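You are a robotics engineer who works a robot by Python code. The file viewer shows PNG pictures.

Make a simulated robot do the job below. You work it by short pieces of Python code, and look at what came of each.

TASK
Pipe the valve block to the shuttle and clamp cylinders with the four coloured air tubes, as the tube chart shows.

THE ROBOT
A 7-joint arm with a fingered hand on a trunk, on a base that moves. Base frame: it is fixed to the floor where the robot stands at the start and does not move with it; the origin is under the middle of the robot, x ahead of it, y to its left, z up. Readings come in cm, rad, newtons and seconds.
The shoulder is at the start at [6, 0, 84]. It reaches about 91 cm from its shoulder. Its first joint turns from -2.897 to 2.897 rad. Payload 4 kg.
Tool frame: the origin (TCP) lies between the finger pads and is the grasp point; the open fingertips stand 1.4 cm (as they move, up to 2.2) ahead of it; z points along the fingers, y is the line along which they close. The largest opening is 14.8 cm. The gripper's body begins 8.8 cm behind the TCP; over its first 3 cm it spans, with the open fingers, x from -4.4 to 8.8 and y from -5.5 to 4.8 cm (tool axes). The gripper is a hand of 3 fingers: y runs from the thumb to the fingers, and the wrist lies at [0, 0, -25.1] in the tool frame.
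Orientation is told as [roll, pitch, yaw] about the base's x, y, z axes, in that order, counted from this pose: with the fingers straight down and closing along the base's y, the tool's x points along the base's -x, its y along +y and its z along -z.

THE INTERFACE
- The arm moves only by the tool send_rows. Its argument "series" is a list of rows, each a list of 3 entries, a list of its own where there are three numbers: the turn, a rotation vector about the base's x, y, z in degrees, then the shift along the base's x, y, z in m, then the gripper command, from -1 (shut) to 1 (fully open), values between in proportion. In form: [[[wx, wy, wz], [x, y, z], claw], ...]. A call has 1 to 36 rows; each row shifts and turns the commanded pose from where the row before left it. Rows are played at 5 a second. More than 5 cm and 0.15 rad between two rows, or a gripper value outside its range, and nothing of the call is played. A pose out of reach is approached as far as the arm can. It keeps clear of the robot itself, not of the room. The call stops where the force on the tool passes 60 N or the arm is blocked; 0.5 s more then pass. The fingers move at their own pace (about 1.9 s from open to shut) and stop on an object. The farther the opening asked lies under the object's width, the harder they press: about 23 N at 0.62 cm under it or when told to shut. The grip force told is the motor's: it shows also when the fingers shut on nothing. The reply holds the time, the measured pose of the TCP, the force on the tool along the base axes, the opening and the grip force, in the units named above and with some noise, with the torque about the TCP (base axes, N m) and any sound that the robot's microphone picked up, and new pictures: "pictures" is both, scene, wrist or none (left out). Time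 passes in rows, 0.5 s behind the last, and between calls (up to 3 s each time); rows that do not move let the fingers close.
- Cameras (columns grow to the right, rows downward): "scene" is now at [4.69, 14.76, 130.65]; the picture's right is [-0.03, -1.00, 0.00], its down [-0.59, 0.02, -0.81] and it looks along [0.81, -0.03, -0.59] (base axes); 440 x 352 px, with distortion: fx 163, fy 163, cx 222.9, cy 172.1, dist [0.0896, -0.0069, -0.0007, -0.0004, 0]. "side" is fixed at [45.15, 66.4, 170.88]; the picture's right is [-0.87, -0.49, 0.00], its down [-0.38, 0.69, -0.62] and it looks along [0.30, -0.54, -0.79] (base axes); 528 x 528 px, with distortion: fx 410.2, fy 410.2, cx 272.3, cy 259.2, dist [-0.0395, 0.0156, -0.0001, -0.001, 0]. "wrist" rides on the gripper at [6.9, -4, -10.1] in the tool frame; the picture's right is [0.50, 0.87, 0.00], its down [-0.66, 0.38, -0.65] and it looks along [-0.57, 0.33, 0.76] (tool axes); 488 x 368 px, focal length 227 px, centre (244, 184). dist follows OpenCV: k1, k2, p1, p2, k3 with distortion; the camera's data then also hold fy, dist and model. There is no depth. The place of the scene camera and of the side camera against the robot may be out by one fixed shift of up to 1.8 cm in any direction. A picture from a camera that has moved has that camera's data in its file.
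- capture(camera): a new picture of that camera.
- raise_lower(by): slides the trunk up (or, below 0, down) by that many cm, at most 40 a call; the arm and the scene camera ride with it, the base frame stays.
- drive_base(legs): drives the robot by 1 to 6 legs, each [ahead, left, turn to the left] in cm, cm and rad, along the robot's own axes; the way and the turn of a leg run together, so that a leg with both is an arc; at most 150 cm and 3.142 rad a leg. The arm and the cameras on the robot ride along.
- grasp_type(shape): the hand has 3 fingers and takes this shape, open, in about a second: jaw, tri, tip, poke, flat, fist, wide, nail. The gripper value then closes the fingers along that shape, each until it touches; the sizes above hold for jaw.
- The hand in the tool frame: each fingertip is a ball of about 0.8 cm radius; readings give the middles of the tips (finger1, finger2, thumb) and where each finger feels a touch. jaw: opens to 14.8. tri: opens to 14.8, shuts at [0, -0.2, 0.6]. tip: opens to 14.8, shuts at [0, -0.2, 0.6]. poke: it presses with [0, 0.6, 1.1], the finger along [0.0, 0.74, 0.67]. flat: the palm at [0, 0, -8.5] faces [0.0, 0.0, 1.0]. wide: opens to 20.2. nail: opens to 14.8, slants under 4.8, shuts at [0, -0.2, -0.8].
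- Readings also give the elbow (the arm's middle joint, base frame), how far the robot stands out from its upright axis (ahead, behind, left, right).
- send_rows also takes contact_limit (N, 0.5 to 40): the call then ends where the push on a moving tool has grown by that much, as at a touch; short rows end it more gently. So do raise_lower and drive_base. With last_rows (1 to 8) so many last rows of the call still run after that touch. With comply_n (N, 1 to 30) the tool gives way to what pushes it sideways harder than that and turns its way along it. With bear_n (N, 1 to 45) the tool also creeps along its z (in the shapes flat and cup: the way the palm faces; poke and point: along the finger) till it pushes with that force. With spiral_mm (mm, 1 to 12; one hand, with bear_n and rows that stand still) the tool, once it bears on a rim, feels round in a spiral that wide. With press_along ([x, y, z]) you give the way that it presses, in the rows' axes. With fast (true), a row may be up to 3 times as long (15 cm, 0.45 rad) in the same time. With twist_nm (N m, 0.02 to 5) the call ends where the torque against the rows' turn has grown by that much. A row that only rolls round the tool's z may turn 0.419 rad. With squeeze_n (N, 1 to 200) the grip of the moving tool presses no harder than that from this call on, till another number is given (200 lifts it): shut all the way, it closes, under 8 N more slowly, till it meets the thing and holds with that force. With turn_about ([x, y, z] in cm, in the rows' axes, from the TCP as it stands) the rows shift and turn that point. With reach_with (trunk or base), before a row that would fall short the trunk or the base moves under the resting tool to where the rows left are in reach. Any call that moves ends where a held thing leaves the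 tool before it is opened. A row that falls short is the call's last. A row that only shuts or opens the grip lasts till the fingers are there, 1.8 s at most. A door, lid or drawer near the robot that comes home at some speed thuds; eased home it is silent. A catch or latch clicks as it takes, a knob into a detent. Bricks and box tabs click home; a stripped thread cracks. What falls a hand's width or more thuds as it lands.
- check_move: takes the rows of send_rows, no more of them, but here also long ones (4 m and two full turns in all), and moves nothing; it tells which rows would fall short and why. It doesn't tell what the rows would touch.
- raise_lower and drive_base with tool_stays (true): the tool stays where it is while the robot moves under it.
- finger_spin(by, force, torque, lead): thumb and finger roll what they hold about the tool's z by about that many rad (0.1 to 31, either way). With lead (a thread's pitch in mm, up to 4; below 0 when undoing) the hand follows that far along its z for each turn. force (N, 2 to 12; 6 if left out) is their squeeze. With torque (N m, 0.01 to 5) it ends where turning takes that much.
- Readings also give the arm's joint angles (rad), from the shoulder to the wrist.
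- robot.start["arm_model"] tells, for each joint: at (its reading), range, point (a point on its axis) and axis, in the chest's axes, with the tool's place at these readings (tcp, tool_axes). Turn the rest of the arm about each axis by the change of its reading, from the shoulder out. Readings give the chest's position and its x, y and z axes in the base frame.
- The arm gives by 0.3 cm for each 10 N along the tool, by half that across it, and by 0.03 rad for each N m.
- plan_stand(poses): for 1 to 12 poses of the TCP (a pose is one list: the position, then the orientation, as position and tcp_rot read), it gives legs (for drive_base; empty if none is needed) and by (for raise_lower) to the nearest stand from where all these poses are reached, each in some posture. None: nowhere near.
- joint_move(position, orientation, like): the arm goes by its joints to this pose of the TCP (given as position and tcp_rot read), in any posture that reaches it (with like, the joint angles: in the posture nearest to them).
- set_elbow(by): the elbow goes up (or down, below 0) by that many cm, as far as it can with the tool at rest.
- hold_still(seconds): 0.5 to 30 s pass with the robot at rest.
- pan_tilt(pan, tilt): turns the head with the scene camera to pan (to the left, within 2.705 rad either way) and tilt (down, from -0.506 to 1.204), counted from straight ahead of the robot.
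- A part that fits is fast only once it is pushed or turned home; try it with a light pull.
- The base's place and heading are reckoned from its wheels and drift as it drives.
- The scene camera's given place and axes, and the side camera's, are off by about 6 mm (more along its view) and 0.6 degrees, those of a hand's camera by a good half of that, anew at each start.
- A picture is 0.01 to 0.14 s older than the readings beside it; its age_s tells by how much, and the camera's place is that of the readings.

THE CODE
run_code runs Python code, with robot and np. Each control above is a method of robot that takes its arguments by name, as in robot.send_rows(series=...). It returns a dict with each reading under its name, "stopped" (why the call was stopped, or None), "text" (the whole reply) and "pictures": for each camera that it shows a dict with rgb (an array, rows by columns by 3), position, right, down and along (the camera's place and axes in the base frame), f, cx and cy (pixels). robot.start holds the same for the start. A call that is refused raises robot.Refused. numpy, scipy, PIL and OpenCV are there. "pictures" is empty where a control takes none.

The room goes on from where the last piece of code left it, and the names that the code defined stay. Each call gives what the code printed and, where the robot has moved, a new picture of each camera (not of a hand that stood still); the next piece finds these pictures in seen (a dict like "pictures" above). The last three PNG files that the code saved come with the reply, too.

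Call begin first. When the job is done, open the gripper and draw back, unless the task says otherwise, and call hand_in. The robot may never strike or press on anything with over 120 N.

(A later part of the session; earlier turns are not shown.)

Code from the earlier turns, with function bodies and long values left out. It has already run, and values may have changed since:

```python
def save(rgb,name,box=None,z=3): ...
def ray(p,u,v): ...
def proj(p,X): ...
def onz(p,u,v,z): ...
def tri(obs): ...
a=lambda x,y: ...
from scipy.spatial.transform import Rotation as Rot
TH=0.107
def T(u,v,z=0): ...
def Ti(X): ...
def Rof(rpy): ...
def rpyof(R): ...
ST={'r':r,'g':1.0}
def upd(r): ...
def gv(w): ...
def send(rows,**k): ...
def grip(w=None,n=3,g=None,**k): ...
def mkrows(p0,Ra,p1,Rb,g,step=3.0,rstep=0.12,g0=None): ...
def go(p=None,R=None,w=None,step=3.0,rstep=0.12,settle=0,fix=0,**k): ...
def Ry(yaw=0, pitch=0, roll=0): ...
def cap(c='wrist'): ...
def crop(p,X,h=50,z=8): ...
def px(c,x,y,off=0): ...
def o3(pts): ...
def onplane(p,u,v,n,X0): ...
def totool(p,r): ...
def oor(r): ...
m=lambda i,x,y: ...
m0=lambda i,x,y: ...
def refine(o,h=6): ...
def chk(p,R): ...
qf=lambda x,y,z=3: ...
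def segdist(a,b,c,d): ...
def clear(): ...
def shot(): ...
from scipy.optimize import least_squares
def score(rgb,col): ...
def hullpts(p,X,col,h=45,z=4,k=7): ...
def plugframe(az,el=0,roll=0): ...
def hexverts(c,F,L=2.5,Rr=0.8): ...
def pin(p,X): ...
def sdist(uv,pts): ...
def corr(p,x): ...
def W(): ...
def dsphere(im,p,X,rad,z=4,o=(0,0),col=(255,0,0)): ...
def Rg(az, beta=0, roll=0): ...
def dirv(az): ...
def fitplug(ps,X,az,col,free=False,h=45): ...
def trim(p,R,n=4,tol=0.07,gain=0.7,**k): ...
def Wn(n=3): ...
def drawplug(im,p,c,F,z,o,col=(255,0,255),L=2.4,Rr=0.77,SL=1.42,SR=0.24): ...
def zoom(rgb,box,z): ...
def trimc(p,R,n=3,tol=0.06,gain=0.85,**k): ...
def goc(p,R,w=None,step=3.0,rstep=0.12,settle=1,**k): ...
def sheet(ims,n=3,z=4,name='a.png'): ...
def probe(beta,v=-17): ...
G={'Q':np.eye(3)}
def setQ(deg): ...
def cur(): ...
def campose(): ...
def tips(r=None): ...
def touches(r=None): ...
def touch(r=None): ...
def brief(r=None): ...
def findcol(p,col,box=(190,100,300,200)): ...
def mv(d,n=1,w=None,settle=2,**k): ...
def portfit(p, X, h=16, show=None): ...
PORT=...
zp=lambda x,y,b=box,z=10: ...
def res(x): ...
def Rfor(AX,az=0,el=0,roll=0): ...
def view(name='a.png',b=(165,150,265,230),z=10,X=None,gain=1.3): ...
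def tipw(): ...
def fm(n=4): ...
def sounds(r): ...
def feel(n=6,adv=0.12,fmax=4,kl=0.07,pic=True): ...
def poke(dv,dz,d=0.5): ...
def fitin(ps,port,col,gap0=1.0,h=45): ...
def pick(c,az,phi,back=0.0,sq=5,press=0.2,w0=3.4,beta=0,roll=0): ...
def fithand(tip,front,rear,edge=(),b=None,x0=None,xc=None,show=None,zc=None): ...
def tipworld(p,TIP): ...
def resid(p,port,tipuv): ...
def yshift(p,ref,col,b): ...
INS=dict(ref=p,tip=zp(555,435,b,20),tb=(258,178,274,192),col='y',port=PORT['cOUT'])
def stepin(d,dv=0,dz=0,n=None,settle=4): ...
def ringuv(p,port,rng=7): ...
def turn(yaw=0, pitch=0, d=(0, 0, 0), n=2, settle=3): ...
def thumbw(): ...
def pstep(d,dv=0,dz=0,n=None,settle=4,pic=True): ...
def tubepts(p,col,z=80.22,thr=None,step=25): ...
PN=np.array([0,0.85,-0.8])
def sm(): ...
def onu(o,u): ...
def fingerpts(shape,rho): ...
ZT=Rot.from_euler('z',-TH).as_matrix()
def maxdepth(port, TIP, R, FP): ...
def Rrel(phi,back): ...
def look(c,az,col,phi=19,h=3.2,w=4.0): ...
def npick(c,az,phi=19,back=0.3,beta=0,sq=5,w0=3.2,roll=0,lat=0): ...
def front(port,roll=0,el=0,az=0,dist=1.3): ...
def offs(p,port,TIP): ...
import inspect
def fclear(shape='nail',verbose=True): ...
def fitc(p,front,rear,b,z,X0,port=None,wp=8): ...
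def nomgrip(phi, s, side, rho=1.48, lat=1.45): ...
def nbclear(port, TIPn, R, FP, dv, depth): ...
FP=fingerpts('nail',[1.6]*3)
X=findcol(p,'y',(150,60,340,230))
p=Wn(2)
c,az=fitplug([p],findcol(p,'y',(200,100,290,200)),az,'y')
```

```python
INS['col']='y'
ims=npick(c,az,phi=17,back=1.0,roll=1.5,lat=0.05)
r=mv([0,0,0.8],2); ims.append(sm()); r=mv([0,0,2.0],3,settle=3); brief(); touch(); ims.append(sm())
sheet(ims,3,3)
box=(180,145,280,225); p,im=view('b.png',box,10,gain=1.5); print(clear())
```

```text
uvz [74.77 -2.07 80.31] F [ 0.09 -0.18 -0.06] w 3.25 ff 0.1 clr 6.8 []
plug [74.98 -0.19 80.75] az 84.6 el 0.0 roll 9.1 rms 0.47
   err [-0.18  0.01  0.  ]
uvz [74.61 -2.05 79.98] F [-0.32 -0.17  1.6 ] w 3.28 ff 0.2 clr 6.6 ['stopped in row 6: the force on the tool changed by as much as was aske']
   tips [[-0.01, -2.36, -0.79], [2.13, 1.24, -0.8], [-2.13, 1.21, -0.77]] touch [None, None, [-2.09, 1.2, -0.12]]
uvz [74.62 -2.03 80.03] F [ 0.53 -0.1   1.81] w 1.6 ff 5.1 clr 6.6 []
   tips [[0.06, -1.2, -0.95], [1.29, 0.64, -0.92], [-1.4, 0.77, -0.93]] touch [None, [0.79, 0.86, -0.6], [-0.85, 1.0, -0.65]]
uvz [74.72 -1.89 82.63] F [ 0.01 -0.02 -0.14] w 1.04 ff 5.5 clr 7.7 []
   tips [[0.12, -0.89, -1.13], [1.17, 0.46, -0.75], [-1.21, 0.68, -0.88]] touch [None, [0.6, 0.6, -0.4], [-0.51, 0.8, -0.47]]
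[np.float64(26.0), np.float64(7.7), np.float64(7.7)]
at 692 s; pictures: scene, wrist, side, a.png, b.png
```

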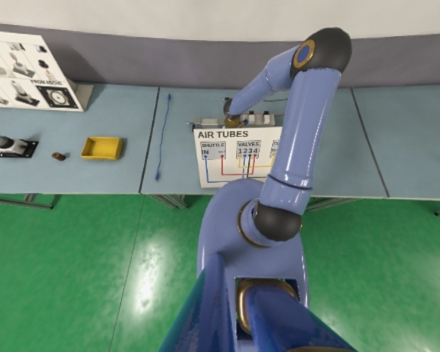

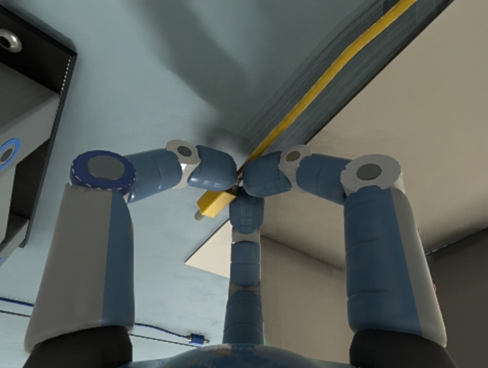

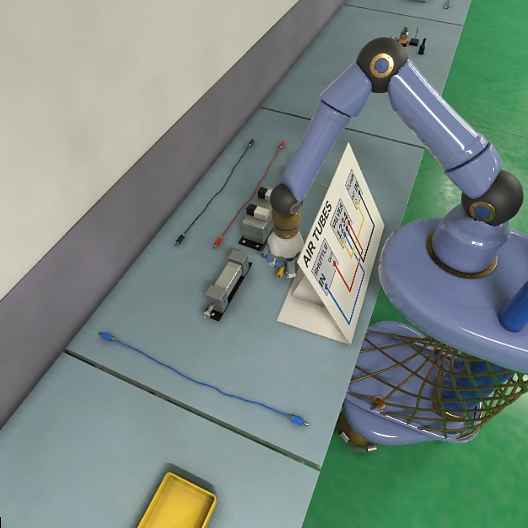

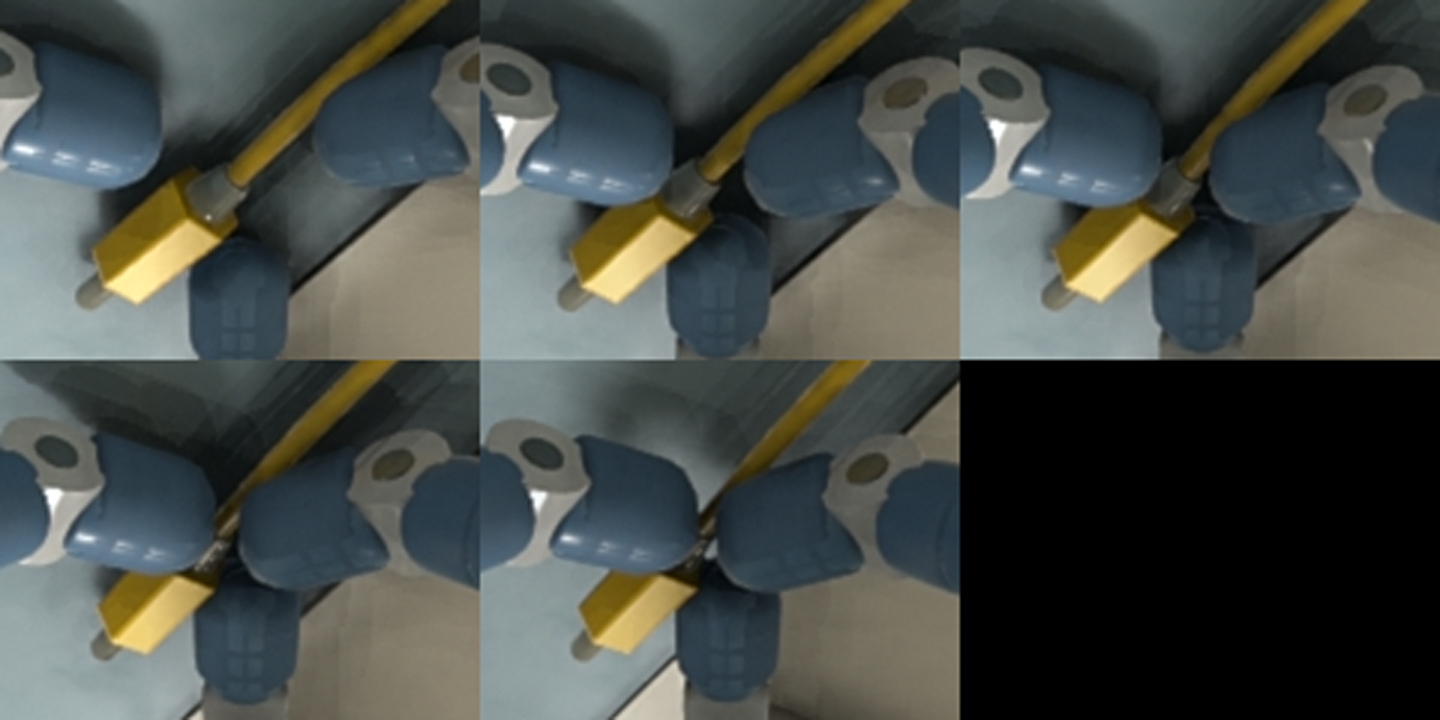

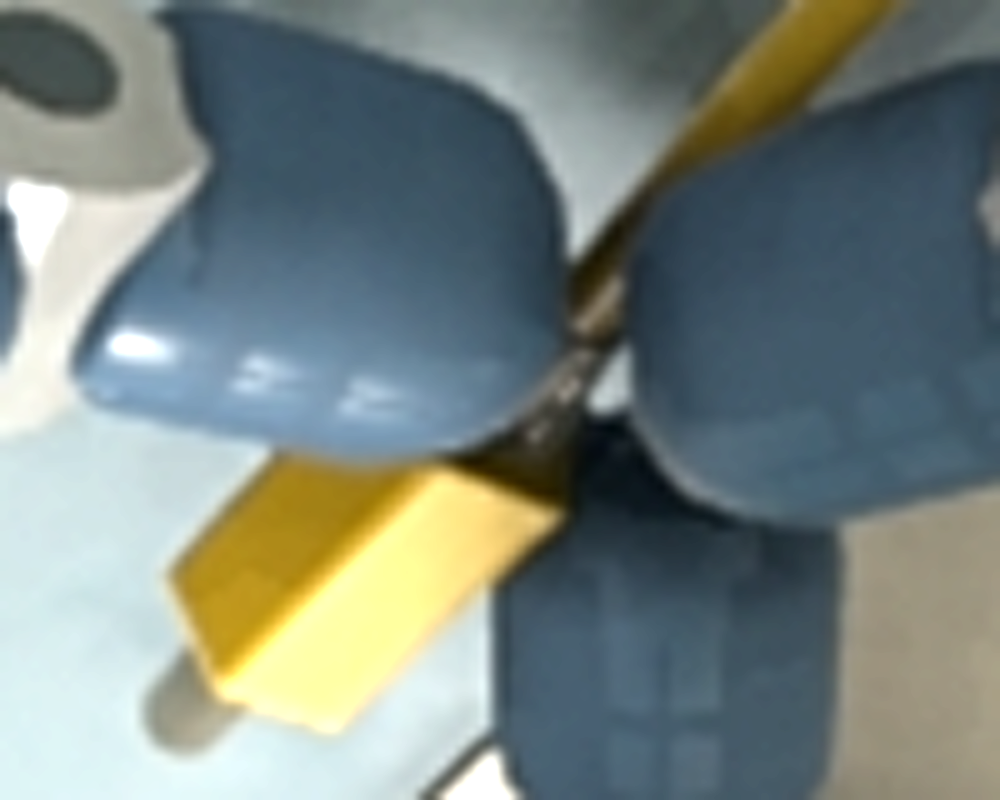

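```python
def fith(tip,front,rear,b=None,z=10,show=None,zc=-0.5,wz=0.3):
    b=b or box; CTv=G['CT']
    def res(x):
        F=plugframe(np.pi/2+x[3],x[4],x[5]); c_=x[:3]; V=pin(CTv,hexverts(c_,F,2.38,.77)); e=[]
        if tip is not None: e=list((pin(CTv,c_+F[:,0]*(1.19+1.45-.25))[0]-zp(*tip,b,z)))
        for pts,VV in((front,V[6:]),(rear,V[:6])):
            for q_ in pts:
                d=VV-zp(*q_,b,z); e+=list(d[np.argmin((d**2).sum(1))])
        return np.r_[e,(x[2]-zc)*wz]
    s_=min([least_squares(res,[0,1.5,zc,a0,0,r0]) for r0 in(-0.4,0,0.4) for a0 in(-0.3,0.3)],key=lambda s:s.cost); x=s_.x; F=plugframe(np.pi/2+x[3],x[4],x[5])
    cov=np.linalg.inv(s_.jac.T@s_.jac)*0.35**2; TIP=x[:3]+F[:,0]*2.64; AX=F[:,0]; tp=tips()
    print('c',x[:3],'yaw(+right) %.1f pitch(+down) %.1f roll %.1f'%tuple(np.degrees(x[3:])),'+-',np.r_[np.sqrt(np.diag(cov))[:3],np.degrees(np.sqrt(np.diag(cov))[3:])],'rms %.2f'%np.sqrt(np.mean(s_.fun**2)),'tip',TIP,'s',(TIP-tp)@AX,'lat',np.linalg.norm(np.cross(tp-TIP,AX),axis=1))
    if show is not None:
        im=show.copy(); drawplug(im,CTv,x[:3],F,z,b[:2],SL=1.45); save(im,'a.png',None,0.7)
    return TIP,AX
TIP,AX=fith((185,712),[(168,578),(218,692),(345,730)],[(440,462),(562,512)],show=im)
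```

```text
c [ 0.22  1.78 -0.59] yaw(+right) -24.6 pitch(+down) 4.2 roll -8.1 +- [0.11 0.09 0.13 0.52 0.71 1.13] rms 0.28 tip [ 1.31  4.18 -0.4 ] s [5.14 3.46 4.26] lat [1.08 1.42 0.86]
at 692 s; pictures: a.png
```

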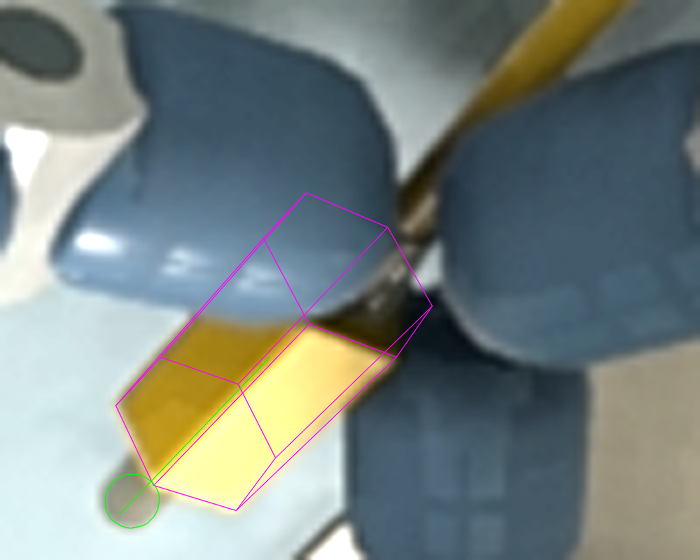

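```python
TIP=np.array([1.5,4.28,-0.2])
def plugpose(c,az,el=0,roll=0):
    R=Rfor(AX,az,el,roll); return c-R@(TIP-2.64*AX),R
ims=[sm()]
r=goc(*plugpose(T(77.5,-2,83.2),55),step=0.7,rstep=0.08,settle=2,contact_limit=4); brief(); ims.append(sm())
r=goc(*plugpose(T(79.7,-4.3,83.2),15),step=0.7,rstep=0.08,settle=2,contact_limit=4); brief(); ims.append(sm()); touch()
sheet(ims,3,3); p,im=view('b.png',box,10,gain=1.5)
```

```text
uvz [76.05 -3.34 82.82] F [ 0.29  0.01 -0.41] w 1.03 ff 5.3 clr 7.2 []
uvz [77.83 -4.35 82.73] F [ 0.3  -0.27  0.13] w 1.03 ff 4.8 clr 8.2 []
   tips [[-0.08, -0.77, -1.09], [1.17, 0.46, -0.75], [-1.21, 0.68, -0.88]] touch [None, [0.64, 0.58, -0.25], [-0.58, 0.69, -0.55]]
at 697 s; pictures: scene, wrist, side, a.png, b.png
```

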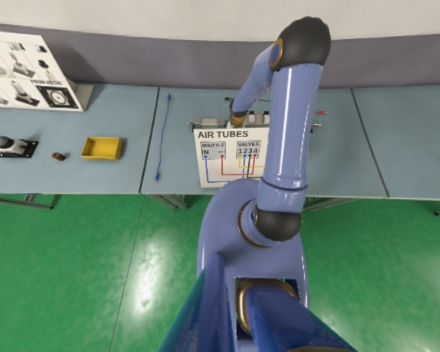

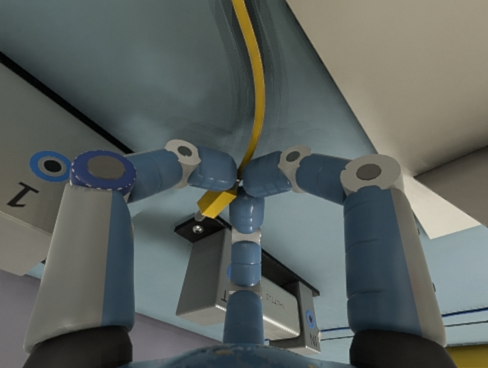

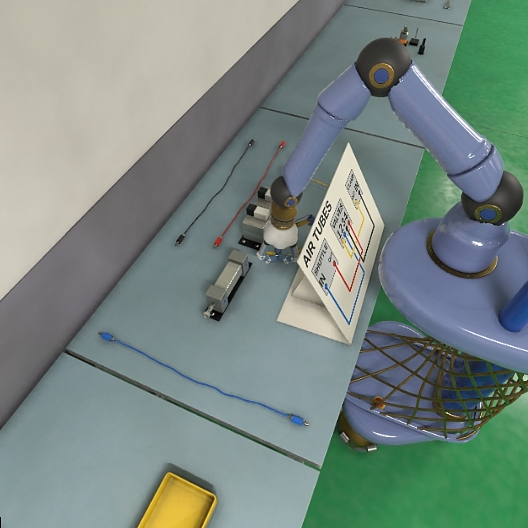

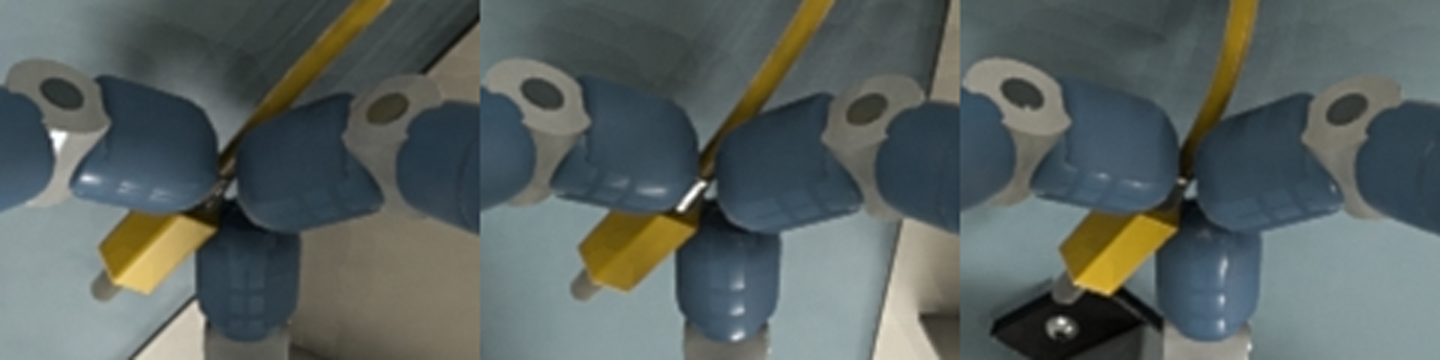

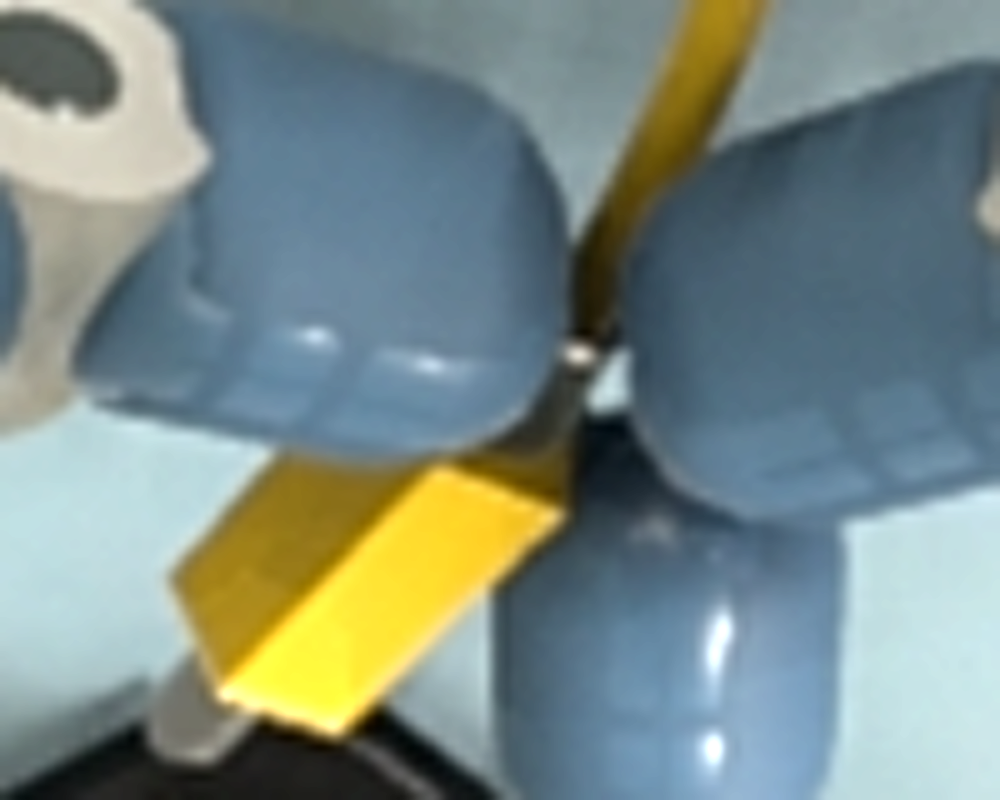

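```python
FP=fingerpts('nail',[1.26,1.38,0.8])
for TIPx in (np.array([1.5,4.28,-0.2]),np.array([1.31,4.18,-0.4])):
  for name,rolls in (('v3',(0,15,25,30,35,40,45)),('v1',(-25,-20,-15,-10,-5,0))):
    print(name,[(ro,round(float(maxdepth(PORT[name],TIPx,Rfor(AX,0,0,ro),FP)),2),round(float(nbclear(PORT[name],TIPx,Rfor(AX,0,0,ro),FP,3.85 if name=='v3' else -3.85,0.7)),1)) for ro in rolls])
FP=fingerpts('nail',[1.6]*3)
for beta in (0,-5,-10,-15):
  for s in (2.9,3.5):
    TIPn,AXn=nomgrip(18,s,1,rho=1.6); piv=np.array([0,0.8,-0.51]); Rb=Rot.from_rotvec(np.radians(-beta)*np.cross(AXn,[0,0,1.])).as_matrix()
    T2=piv+Rb@(TIPn-piv); A2=Rb@AXn
    print(beta,s,A2,[(ro,round(float(maxdepth(PORT['v3'],T2,Rfor(A2,0,0,ro),FP)),2)) for ro in (0,15,25,30,35,40,45)])
```

```text
v3 [(0, -0.25, 0.1), (15, 0.11, 0.8), (25, 0.28, 1.2), (30, 0.35, 1.4), (35, 0.43, 1.6), (40, -0.01, 1.7), (45, -0.33, 1.9)]
v1 [(-25, 0.64, 1.3), (-20, 0.6, 1.0), (-15, 0.54, 0.8), (-10, 0.43, 0.5), (-5, 0.26, 0.2), (0, 0.03, -0.0)]
v3 [(0, -0.52, -0.1), (15, -0.13, 0.5), (25, 0.06, 1.0), (30, 0.12, 1.2), (35, 0.19, 1.4), (40, -0.06, 1.5), (45, -0.42, 1.6)]
v1 [(-25, 0.49, 1.0), (-20, 0.46, 0.8), (-15, 0.41, 0.5), (-10, 0.33, 0.3), (-5, 0.19, 0.1), (0, -0.04, -0.2)]
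0 2.9 [0.31 0.95 0.  ] [(0, -0.83), (15, -0.4), (25, -0.19), (30, -0.08), (35, -0.03), (40, 0.04), (45, -0.33)]
0 3.5 [0.31 0.95 0.  ] [(0, -0.23), (15, 0.2), (25, 0.41), (30, 0.52), (35, 0.57), (40, 0.64), (45, 0.27)]
-5 2.9 [0.31 0.95 0.09] [(0, -0.5), (15, -0.09), (25, 0.07), (30, 0.12), (35, 0.2), (40, 0.24), (45, 0.09)]
-5 3.5 [0.31 0.95 0.09] [(0, 0.1), (15, 0.51), (25, 0.67), (30, 0.72), (35, 0.8), (40, 0.84), (45, 0.69)]
-10 2.9 [0.3  0.94 0.17] [(0, -0.13), (15, 0.16), (25, 0.28), (30, 0.35), (35, 0.37), (40, 0.42), (45, 0.45)]
-10 3.5 [0.3  0.94 0.17] [(0, 0.47), (15, 0.76), (25, 0.88), (30, 0.95), (35, 0.97), (40, 1.02), (45, 1.05)]
-15 2.9 [0.3  0.92 0.26] [(0, 0.24), (15, 0.41), (25, 0.5), (30, 0.52), (35, 0.57), (40, 0.58), (45, 0.6)]
-15 3.5 [0.3  0.92 0.26] [(0, 0.84), (15, 1.01), (25, 1.1), (30, 1.12), (35, 1.17), (40, 1.18), (45, 1.2)]
at 697 s; pictures: none, as the robot has not moved
```

```python
r=goc(*plugpose(T(79.2,-2.6,82.5),68),step=0.7,rstep=0.08,settle=2,contact_limit=4); brief()
r=goc(*plugpose(T(79.2,-2.6,81.2),68),step=0.4,settle=2,contact_limit=3); brief()
r=mv([0,0,-0.9],9,contact_limit=1.5); brief(); touch()
r=grip(3.2,n=5); brief()
r=mv([0,0,3],4,settle=3); brief()
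p=Wn(2); c,az=fitplug([p],findcol(p,'y',(180,100,290,220)),68,'y'); save(p['rgb'],'a.png',None,2)
```

```text
uvz [78.12 -4.11 81.8 ] F [ 0.09 -0.11  0.28] w 1.03 ff 4.8 clr 8.6 []
uvz [78.11 -4.07 80.77] F [-0.41  0.54 -0.07] w 1.03 ff 5.6 clr 8.1 []
uvz [78.11 -4.13 80.21] F [-0.53 -0.24  1.4 ] w 0.92 ff 5.6 clr 7.9 ['stopped in row 8: the force on the tool changed by as much as was aske']
   tips [[0.02, -0.82, -0.97], [1.14, 0.54, -0.9], [-1.21, 0.68, -0.88]] touch [None, [0.52, 0.54, -0.38], [-0.6, 0.67, -0.53]]
uvz [78.11 -4.11 80.18] F [-0.06 -0.13  0.48] w 3.19 ff 0.1 clr 7.9 []
uvz [78.01 -4.05 83.24] F [-0.03 -0.13 -0.25] w 3.19 ff 0.0 clr 9.1 []
plug [79.35 -2.58 80.75] az 65.5 el 0.0 roll -0.0 rms 0.43
at 706 s; pictures: scene, wrist, side, a.png
```

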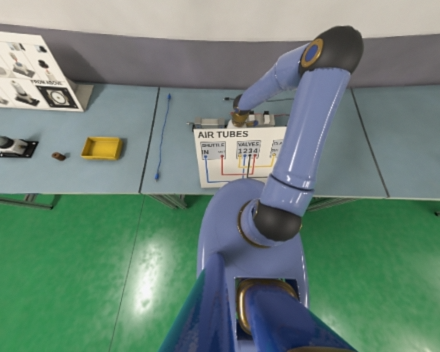

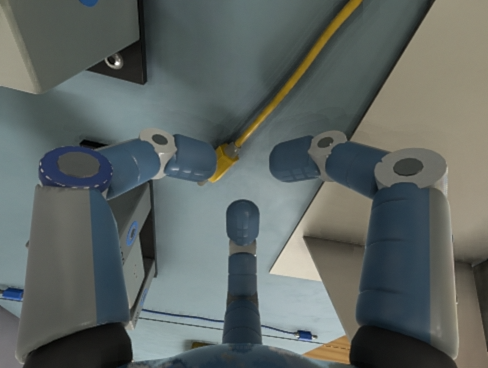

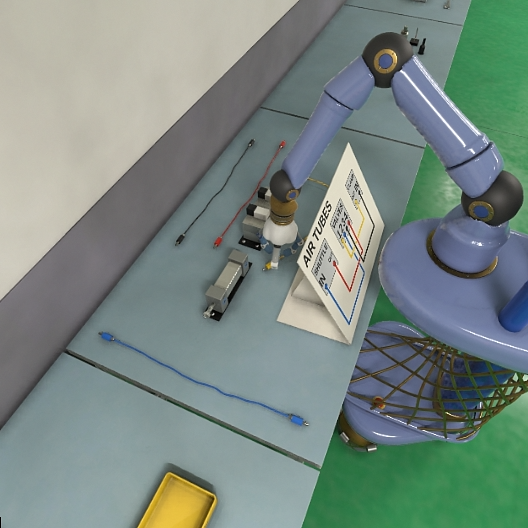

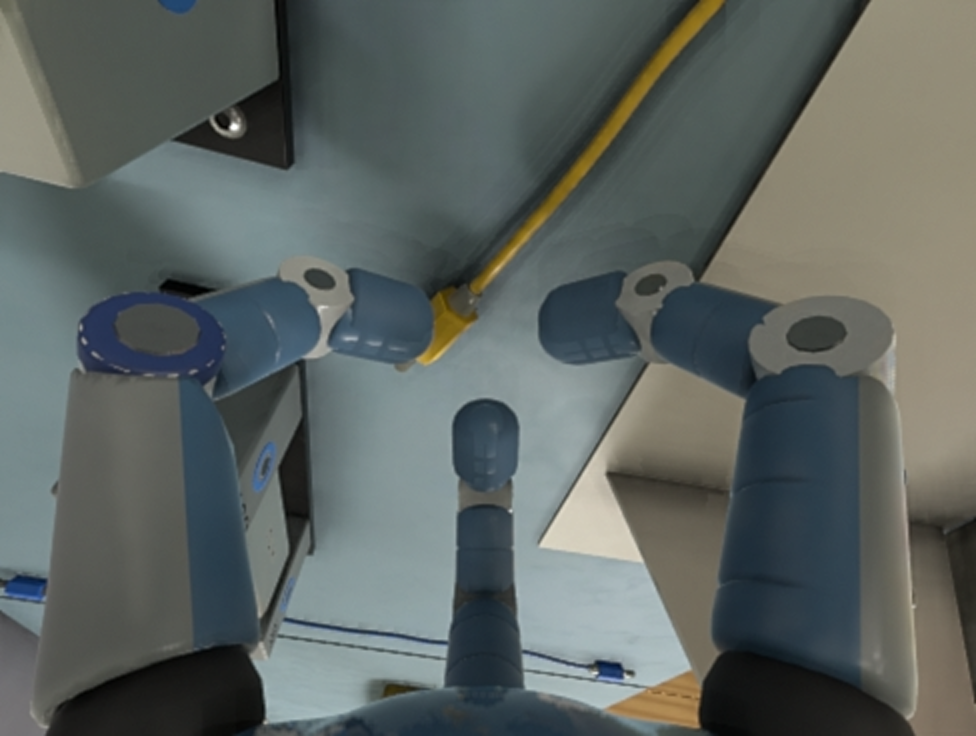

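```python
def npick2(c,az,phi=16,back=0.8,beta=-12,sq=5,w0=3.2,roll=0,lat=0,fz=4):
    sgn=1 if abs(G['Q'][0,0]-1)<1e-6 else -1
    pp=c-back*dirv(az)+lat*dirv(az+90); pp[2]=80.85
    R=Rg(az,beta,roll)@Rot.from_euler('z',np.radians(-sgn*phi)).as_matrix(); tgt=pp-R@PN
    up=0.3+3.3*max(0,-np.sin(np.radians(beta)))
    r=goc(tgt+[0,0,up+1.5],R,w=w0,step=0.8,rstep=0.08,settle=2,contact_limit=4); print(clear())
    if r['stopped'] or oor(r): return None
    trimc(tgt+[0,0,up+1.5],R,n=2)
    r=goc(tgt+[0,0,up],R,step=0.3,contact_limit=3,settle=2); brief()
    p=Wn(2); P0,Ra=campose()
    try:
        c2,az2=fitplug([p],c,az,INS['col']); e=(c2-c)-(P0-tgt); e[2]=0; print('   err',Ti(e))
        if np.linalg.norm(e)<0.6 and np.linalg.norm(e)>0.08: mv(e*0.9,1)
    except Exception as ex: print(ex)
    for i in range(12):
        r=mv([0,0,-0.15],1,settle=3); F=Ti(r['mean force']); t=touches(r); print('   z %.2f'%r['position'][2],F,''.join('-' if x is None else 'x' for x in t),tips()[:,2])
        if F[2]>fz or sum(x is not None for x in t)==3: break
    ims=[sm()]
    r=grip(2.3,n=4,squeeze_n=sq); ims.append(sm())
    r=grip(0.6,n=5); brief(); touch(); ims.append(sm())
    return ims
ims=npick2(c,az,phi=16,back=0.85,beta=-12,roll=2,lat=0.03,fz=4.5)
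r=mv([0,0,0.8],2); ims.append(sm()); r=mv([0,0,2.0],3,settle=3); brief(); touch(); ims.append(sm())
sheet(ims,3,3)
p,im=view('b.png',box,10,gain=1.5); print(clear())
```

```text
[np.float64(25.5), np.float64(8.5), np.float64(9.5)]
uvz [78.46 -3.87 80.88] F [ 0.63  0.11 -0.13] w 3.19 ff 0.1 clr 7.6 []
plug [79.36 -2.61 80.75] az 65.2 el 0.0 roll 6.6 rms 0.44
   err [ 0.11 -0.02  0.  ]
   z 80.72 [-0.16 -0.04  0.01] --- [-0.79 -0.77 -0.78]
   z 80.59 [0.08 0.12 0.24] --- [-0.79 -0.77 -0.78]
   z 80.50 [-0.38  0.1   0.5 ] x-- [-0.77 -0.77 -0.78]
   z 80.39 [-0.64 -0.16  2.26] x-- [-0.93 -0.77 -0.78]
   z 80.44 [-1.65 -0.45  6.37] x-- [-0.93 -0.77 -0.78]
uvz [78.51 -3.76 80.12] F [ 0.05 -0.1   1.63] w 1.11 ff 3.0 clr 7.4 []
   tips [[0.01, -1.01, -1.0], [1.28, 0.45, -0.74], [-1.27, 0.73, -0.81]] touch [None, [0.68, 0.62, -0.24], [-0.63, 0.94, -0.28]]
uvz [78.44 -3.94 82.96] F [-0.16  0.02  0.22] w 1.1 ff 2.4 clr 8.5 []
   tips [[0.01, -1.01, -1.0], [1.28, 0.45, -0.74], [-1.27, 0.73, -0.81]] touch [None, [0.68, 0.62, -0.24], [-0.67, 0.96, -0.23]]
[np.float64(26.0), np.float64(8.5), np.float64(9.3)]
at 721 s; pictures: scene, wrist, side, a.png, b.png
```

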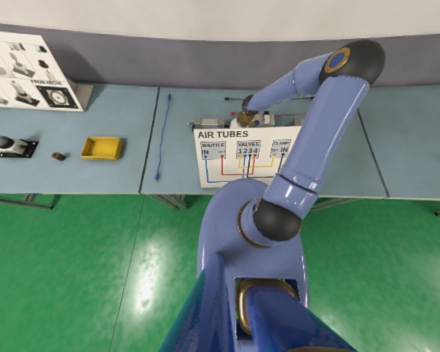

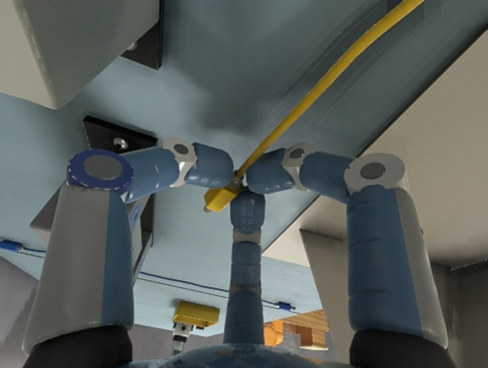

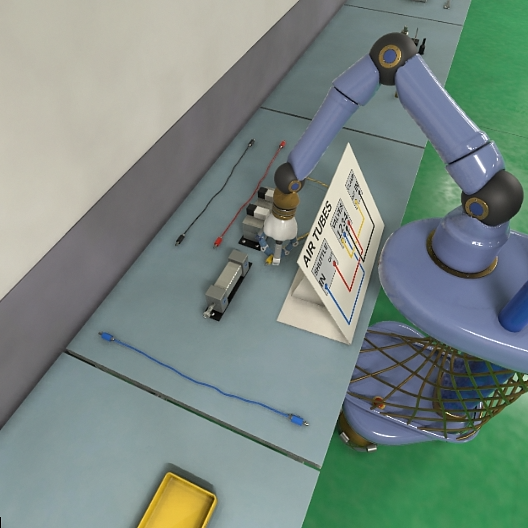

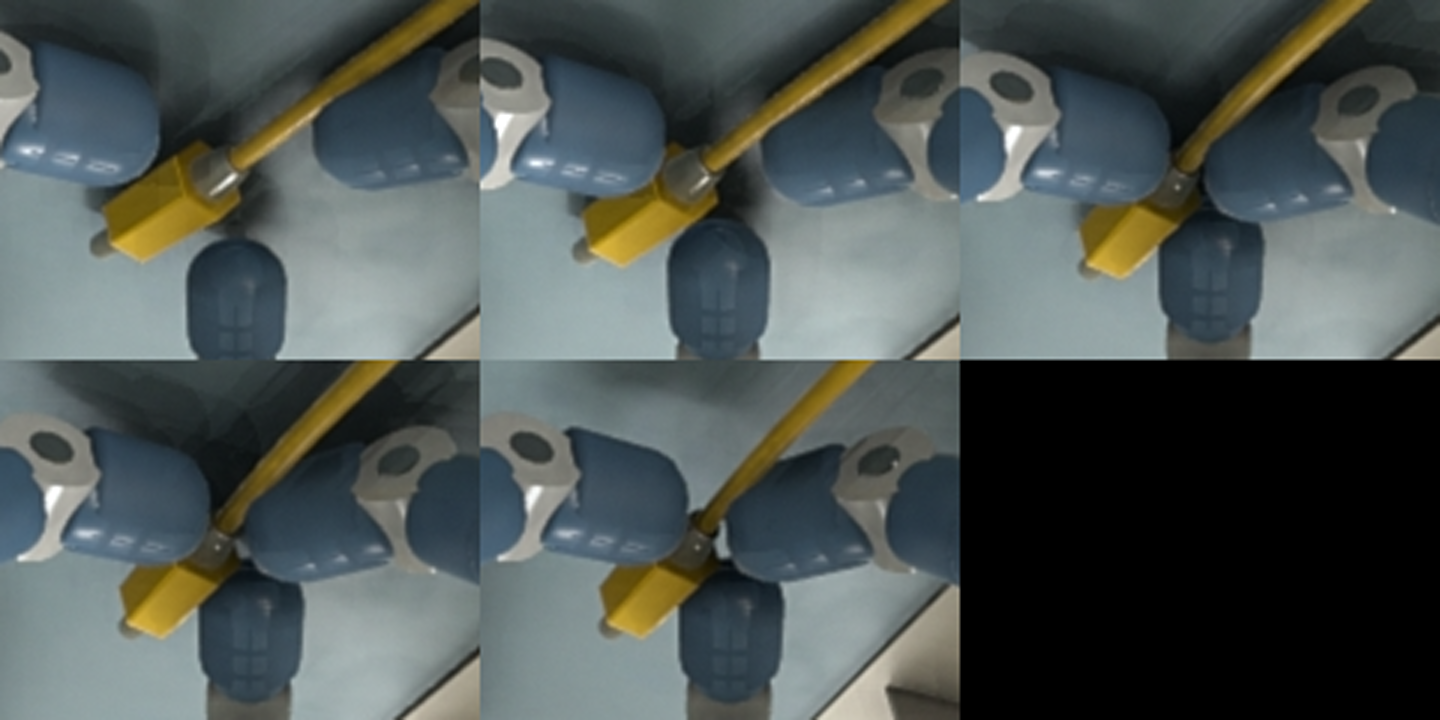

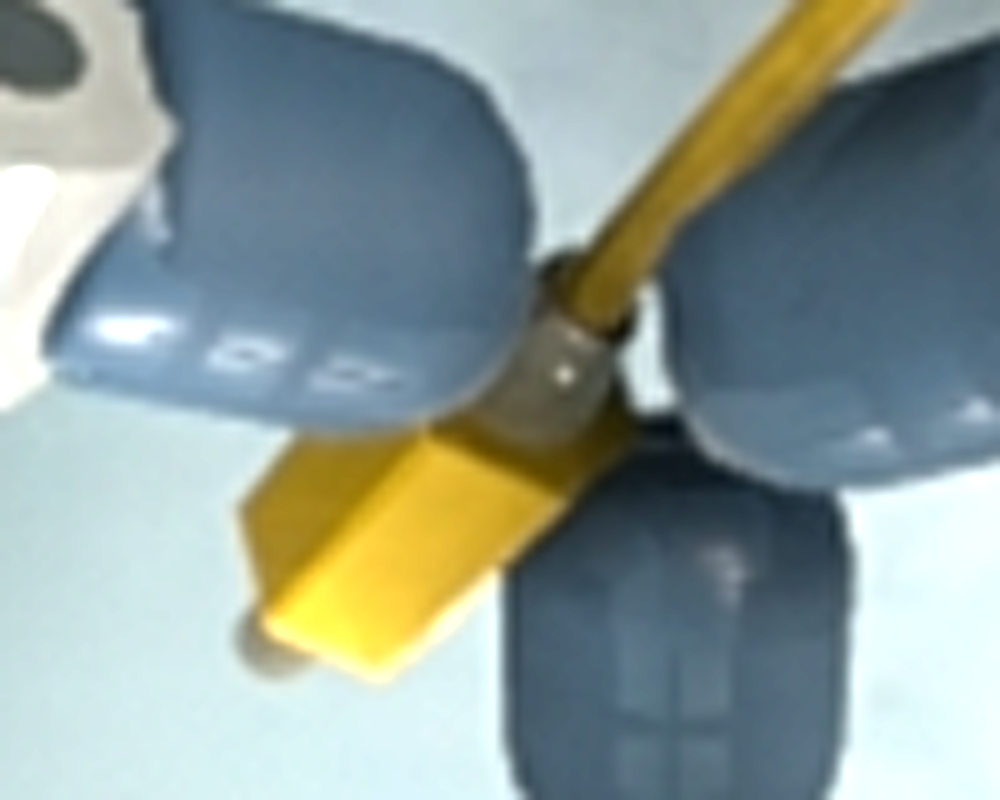

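```python
TIP,AX=fith((275,642),[(237,512),(260,618),(378,685)],[(425,432),(568,495),(635,432)],show=im,zc=0,wz=1)
FP=fingerpts('nail',[1.36,1.46,1.0])
for name,rolls in (('v3',(0,10,15,20,25,30,35)),('v1',(-25,-20,-15,-10,-5,0))):
    print(name,[(ro,round(float(maxdepth(PORT[name],TIP,Rfor(AX,0,0,ro),FP)),2),round(float(nbclear(PORT[name],TIP,Rfor(AX,0,0,ro),FP,3.85,0.7)),1),round(float(nbclear(PORT[name],TIP,Rfor(AX,0,0,ro),FP,-3.85,0.7)),1)) for ro in rolls])
```

```text
c [ 0.39  1.63 -0.2 ] yaw(+right) -30.0 pitch(+down) 12.6 roll 64.6 +- [0.08 0.06 0.11 0.43 0.51 0.87] rms 0.45 tip [1.68 3.86 0.38] s [5.24 3.32 4.35] lat [1.02 1.42 1.02]
v3 [(0, -0.1, 0.4, 0.1), (10, 0.06, 0.8, -0.4), (15, 0.12, 1.0, -0.6), (20, 0.2, 1.1, -0.8), (25, 0.23, 1.3, -1.0), (30, 0.26, 1.5, -1.1), (35, 0.31, 1.7, -0.9)]
v1 [(-25, 0.42, -0.7, 1.4), (-20, 0.39, -0.5, 1.1), (-15, 0.33, -0.3, 0.9), (-10, 0.23, -0.1, 0.6), (-5, 0.08, 0.1, 0.4), (0, -0.03, 0.4, 0.1)]
at 721 s; pictures: a.png
```

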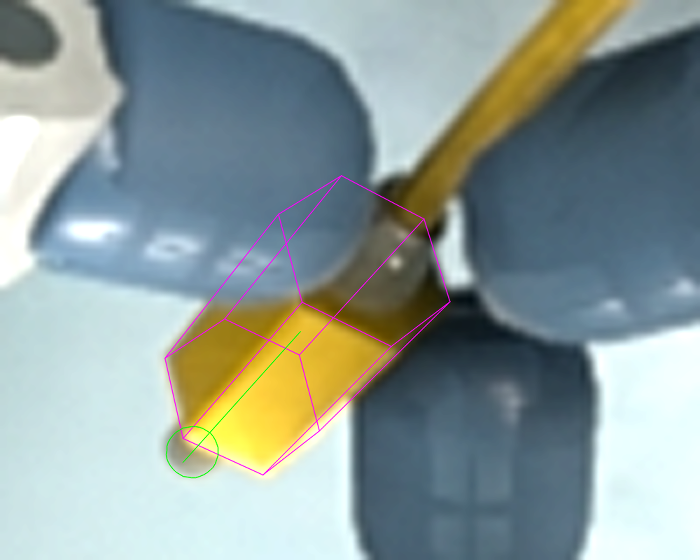

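```python
r=goc(*plugpose(T(79.3,-2.8,82.3),62),step=0.7,rstep=0.06,settle=2,contact_limit=4); brief(); print(clear())
r=goc(*plugpose(T(79.3,-2.8,81.2),62),step=0.4,settle=2,contact_limit=3); brief()
r=mv([0,0,-0.9],9,contact_limit=1.5); brief(); touch()
r=grip(3.2,n=5); brief()
r=mv([0,0,4],4,settle=3); brief()
p=Wn(2); cy,azy=fitplug([p],findcol(p,'y',(180,90,290,220)),62,'y'); save(p['rgb'],'a.png',None,2)
FP=fingerpts('nail',[1.6]*3)
for phi,s in ((17,3.0),(10,3.15),(3,3.35)):
 for beta in (0,-8):
    TIPn,AXn=nomgrip(phi,s,-1,rho=1.6); piv=np.array([0,0.8,-0.51]); Rb=Rot.from_rotvec(np.radians(-beta)*np.cross(AXn,[0,0,1.])).as_matrix()
    T2=piv+Rb@(TIPn-piv); A2=Rb@AXn
    print(phi,s,beta,[(ro,round(float(maxdepth(PORT['v2'],T2,Rfor(A2,0,0,ro),FP)),2)) for ro in (0,-10,-15,-20,-25,-30,-35,-40)])
print([ (j['at'],j['range']) for j in robot.start['arm_model']['joints']] if 'joints' in robot.start['arm_model'] else robot.start['arm_model'])
print(ST['r']['text'])
```

```text
uvz [78.23 -3.76 81.68] F [ 0.21 -0.26 -0.53] w 1.1 ff 3.4 clr 6.1 []
[np.float64(26.8), np.float64(6.1), np.float64(6.7)]
uvz [78.14 -3.91 80.6 ] F [ 0.23 -0.03 -0.24] w 1.1 ff 2.8 clr 5.7 []
uvz [78.26 -4.09 80.13] F [-0.3   0.03  0.  ] w 1.1 ff 3.4 clr 5.6 ['stopped in row 7: the force on the tool changed by as much as was aske']
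   tips [[0.01, -1.01, -1.0], [1.28, 0.45, -0.74], [-1.27, 0.73, -0.81]] touch [[-0.03, -3.38, -0.6], [0.74, 0.58, -0.32], [-0.75, 0.93, -0.12]]
uvz [78.17 -4.06 80.56] F [0.29 0.14 4.7 ] w 3.2 ff 0.0 clr 5.6 []
uvz [78.27 -3.98 84.2 ] F [-0.37 -0.19  0.01] w 3.21 ff 0.1 clr 6.9 []
plug [79.41 -2.68 80.75] az 64.8 el 0.0 roll -69.6 rms 0.56
17 3.0 0 [(0, -0.69), (-10, -0.38), (-15, -0.26), (-20, -0.12), (-25, -0.05), (-30, 0.06), (-35, 0.11), (-40, 0.19)]
17 3.0 -8 [(0, -0.14), (-10, 0.11), (-15, 0.19), (-20, 0.28), (-25, 0.33), (-30, 0.4), (-35, 0.44), (-40, 0.48)]
10 3.15 0 [(0, -0.19), (-10, -0.06), (-15, 0.2), (-20, 0.31), (-25, 0.42), (-30, 0.48), (-35, 0.57), (-40, 0.62)]
10 3.15 -8 [(0, 0.35), (-10, 0.5), (-15, 0.6), (-20, 0.68), (-25, 0.73), (-30, 0.78), (-35, 0.82), (-40, 0.89)]
3 3.35 0 [(0, 0.37), (-10, 0.44), (-15, 0.58), (-20, 0.58), (-25, 0.58), (-30, 0.58), (-35, 0.58), (-40, 0.58)]
3 3.35 -8 [(0, 0.88), (-10, 0.99), (-15, 1.09), (-20, 1.13), (-25, 1.13), (-30, 1.13), (-35, 1.13), (-40, 1.13)]
{'at': [-0.50702, -0.09774, -0.62046, 1.31022, -0.06039, 1.91044, -1.70187], 'range': [[-2.86234, 2.86234], [-1.46608, 2.05949], [-2.56563, 2.56563], [0.03491, 2.56563], [-2.86234, 2.86234], [-2.00713, 2.00713], [-3.00197, 3.00197]], 'point': [[6.0, 0.0, -16.17], [6.0, 0.0, 0.02], [5.14, -0.48, 10.07], [6.74, -2.02, 33.81], [15.18, -3.36, 40.69], [35.74, -6.07, 48.02], [35.74, -6.08, 41.02]], 'axis': [[0.0, 0.0, -1.0], [-0.4855, 0.8742, 0.0], [-0.0853, -0.0474, 0.9952], [0.1109, 0.9922, 0.0568], [0.9348, -0.1235, 0.3331], [0.131, 0.9914, -0.0001], [0.0, -0.0001, -1.0]], 'slides': [False, False, False, False, False, False, False], 'tcp': [35.74, -6.08, 22.95], 'tool_axes': [[-1.0, 0.0003, 0.0], [0.0003, 1.0, -0.0001], [0.0, -0.0001, -1.0]]}
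clock: 729.9
position: [78.25, 4.4, 84.2]
tcp_rot: [-0.063, -0.223, 1.202]
force: [0.6, 0.3, 0.4]
mean force: [-0.35, -0.23, 0.01]
wrist_torque: [0.0, 0.03, -0.01]
grip_width: 3.21
finger_force: 0.1
shape: nail
fingertips: [[2.09, 1.25, -0.81], [-2.13, 1.13, -0.8], [-0.01, -2.5, -0.9]]
joint angles: [0.328, 0.805, 0.487, 2.066, -0.815, 0.243, -1.874]
elbow: [62.23, -11.69, 136.17]
joints allow a turn about the tool's z of: [6.283, -1.571]
trunk travel left (down, up): [-58.7, 0.3]
robot x, y, heading: [29.63, -8.51, 0.11]
stands out: [55.6, 29.9, 32.9, 30.4]
chest position: [30.08, -8.44, 115.19]
chest axes: [[0.9941, 0.1089, -0.0001], [-0.1089, 0.9941, -0.0001], [0.0001, 0.0001, 1.0]]
head pan, tilt: [-0.002, 1.199]
at 730 s; pictures: scene, wrist, side, a.png
```

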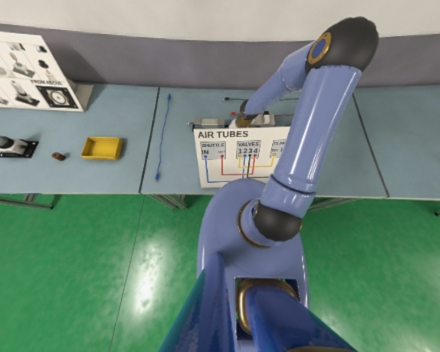

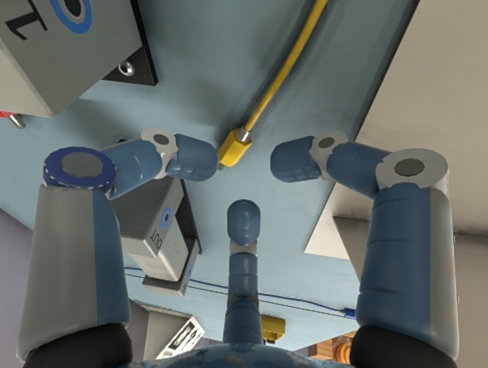

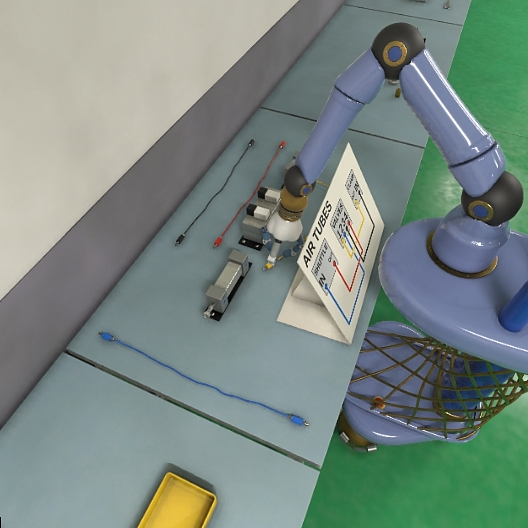

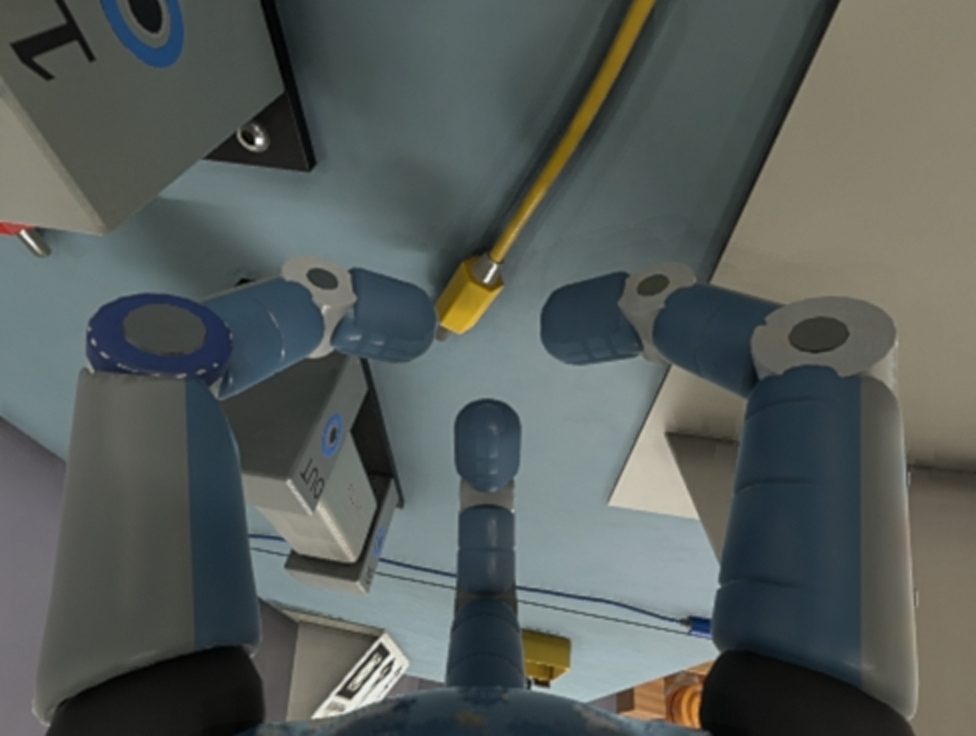

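```python
r=goc(T(79,-3,94),Rg(32),step=2,rstep=0.1,contact_limit=5); brief()
setQ(240); P0,Ra=cur(); print('virt az',np.degrees(np.arctan2(Ra[1,1],Ra[0,1])-TH))
r=goc(T(78,15,94),Rg(-120),step=2.5,rstep=0.12); brief(); print(clear())
r=goc(T(72,31,93),Rg(-160),step=2.5,rstep=0.12); brief(); print(clear())
r=goc(T(58.5,34.3,87),Rg(163),w=4.0,step=2.5,rstep=0.12,settle=3); brief(); print(clear(),r['joint angles'])
p=Wn(2); save(p['rgb'],'a.png',None,2)
```

```text
uvz [78.91 -3.05 94.05] F [ 0.04  0.4  -0.5 ] w 3.27 ff 0.3 clr 11.4 []
virt az -87.89161837683099
uvz [78.01 15.19 94.07] F [-1.15 -0.38 -0.5 ] w 3.27 ff 0.0 clr 11.5 []
[np.float64(28.5), np.float64(17.5), np.float64(11.5)]
uvz [71.97 30.81 93.06] F [-0.87 -0.61 -0.2 ] w 3.27 ff 0.1 clr 18.5 []
[np.float64(27.8), np.float64(19.8), np.float64(18.5)]
uvz [58.53 34.45 86.85] F [-0.05 -0.33 -0.4 ] w 3.92 ff 0.0 clr 22.0 []
[np.float64(30.7), np.float64(22.0), np.float64(23.0)] [-0.962, 0.874, 0.194, 1.574, -0.23, 0.716, 0.511]
at 740 s; pictures: scene, wrist, side, a.png
```

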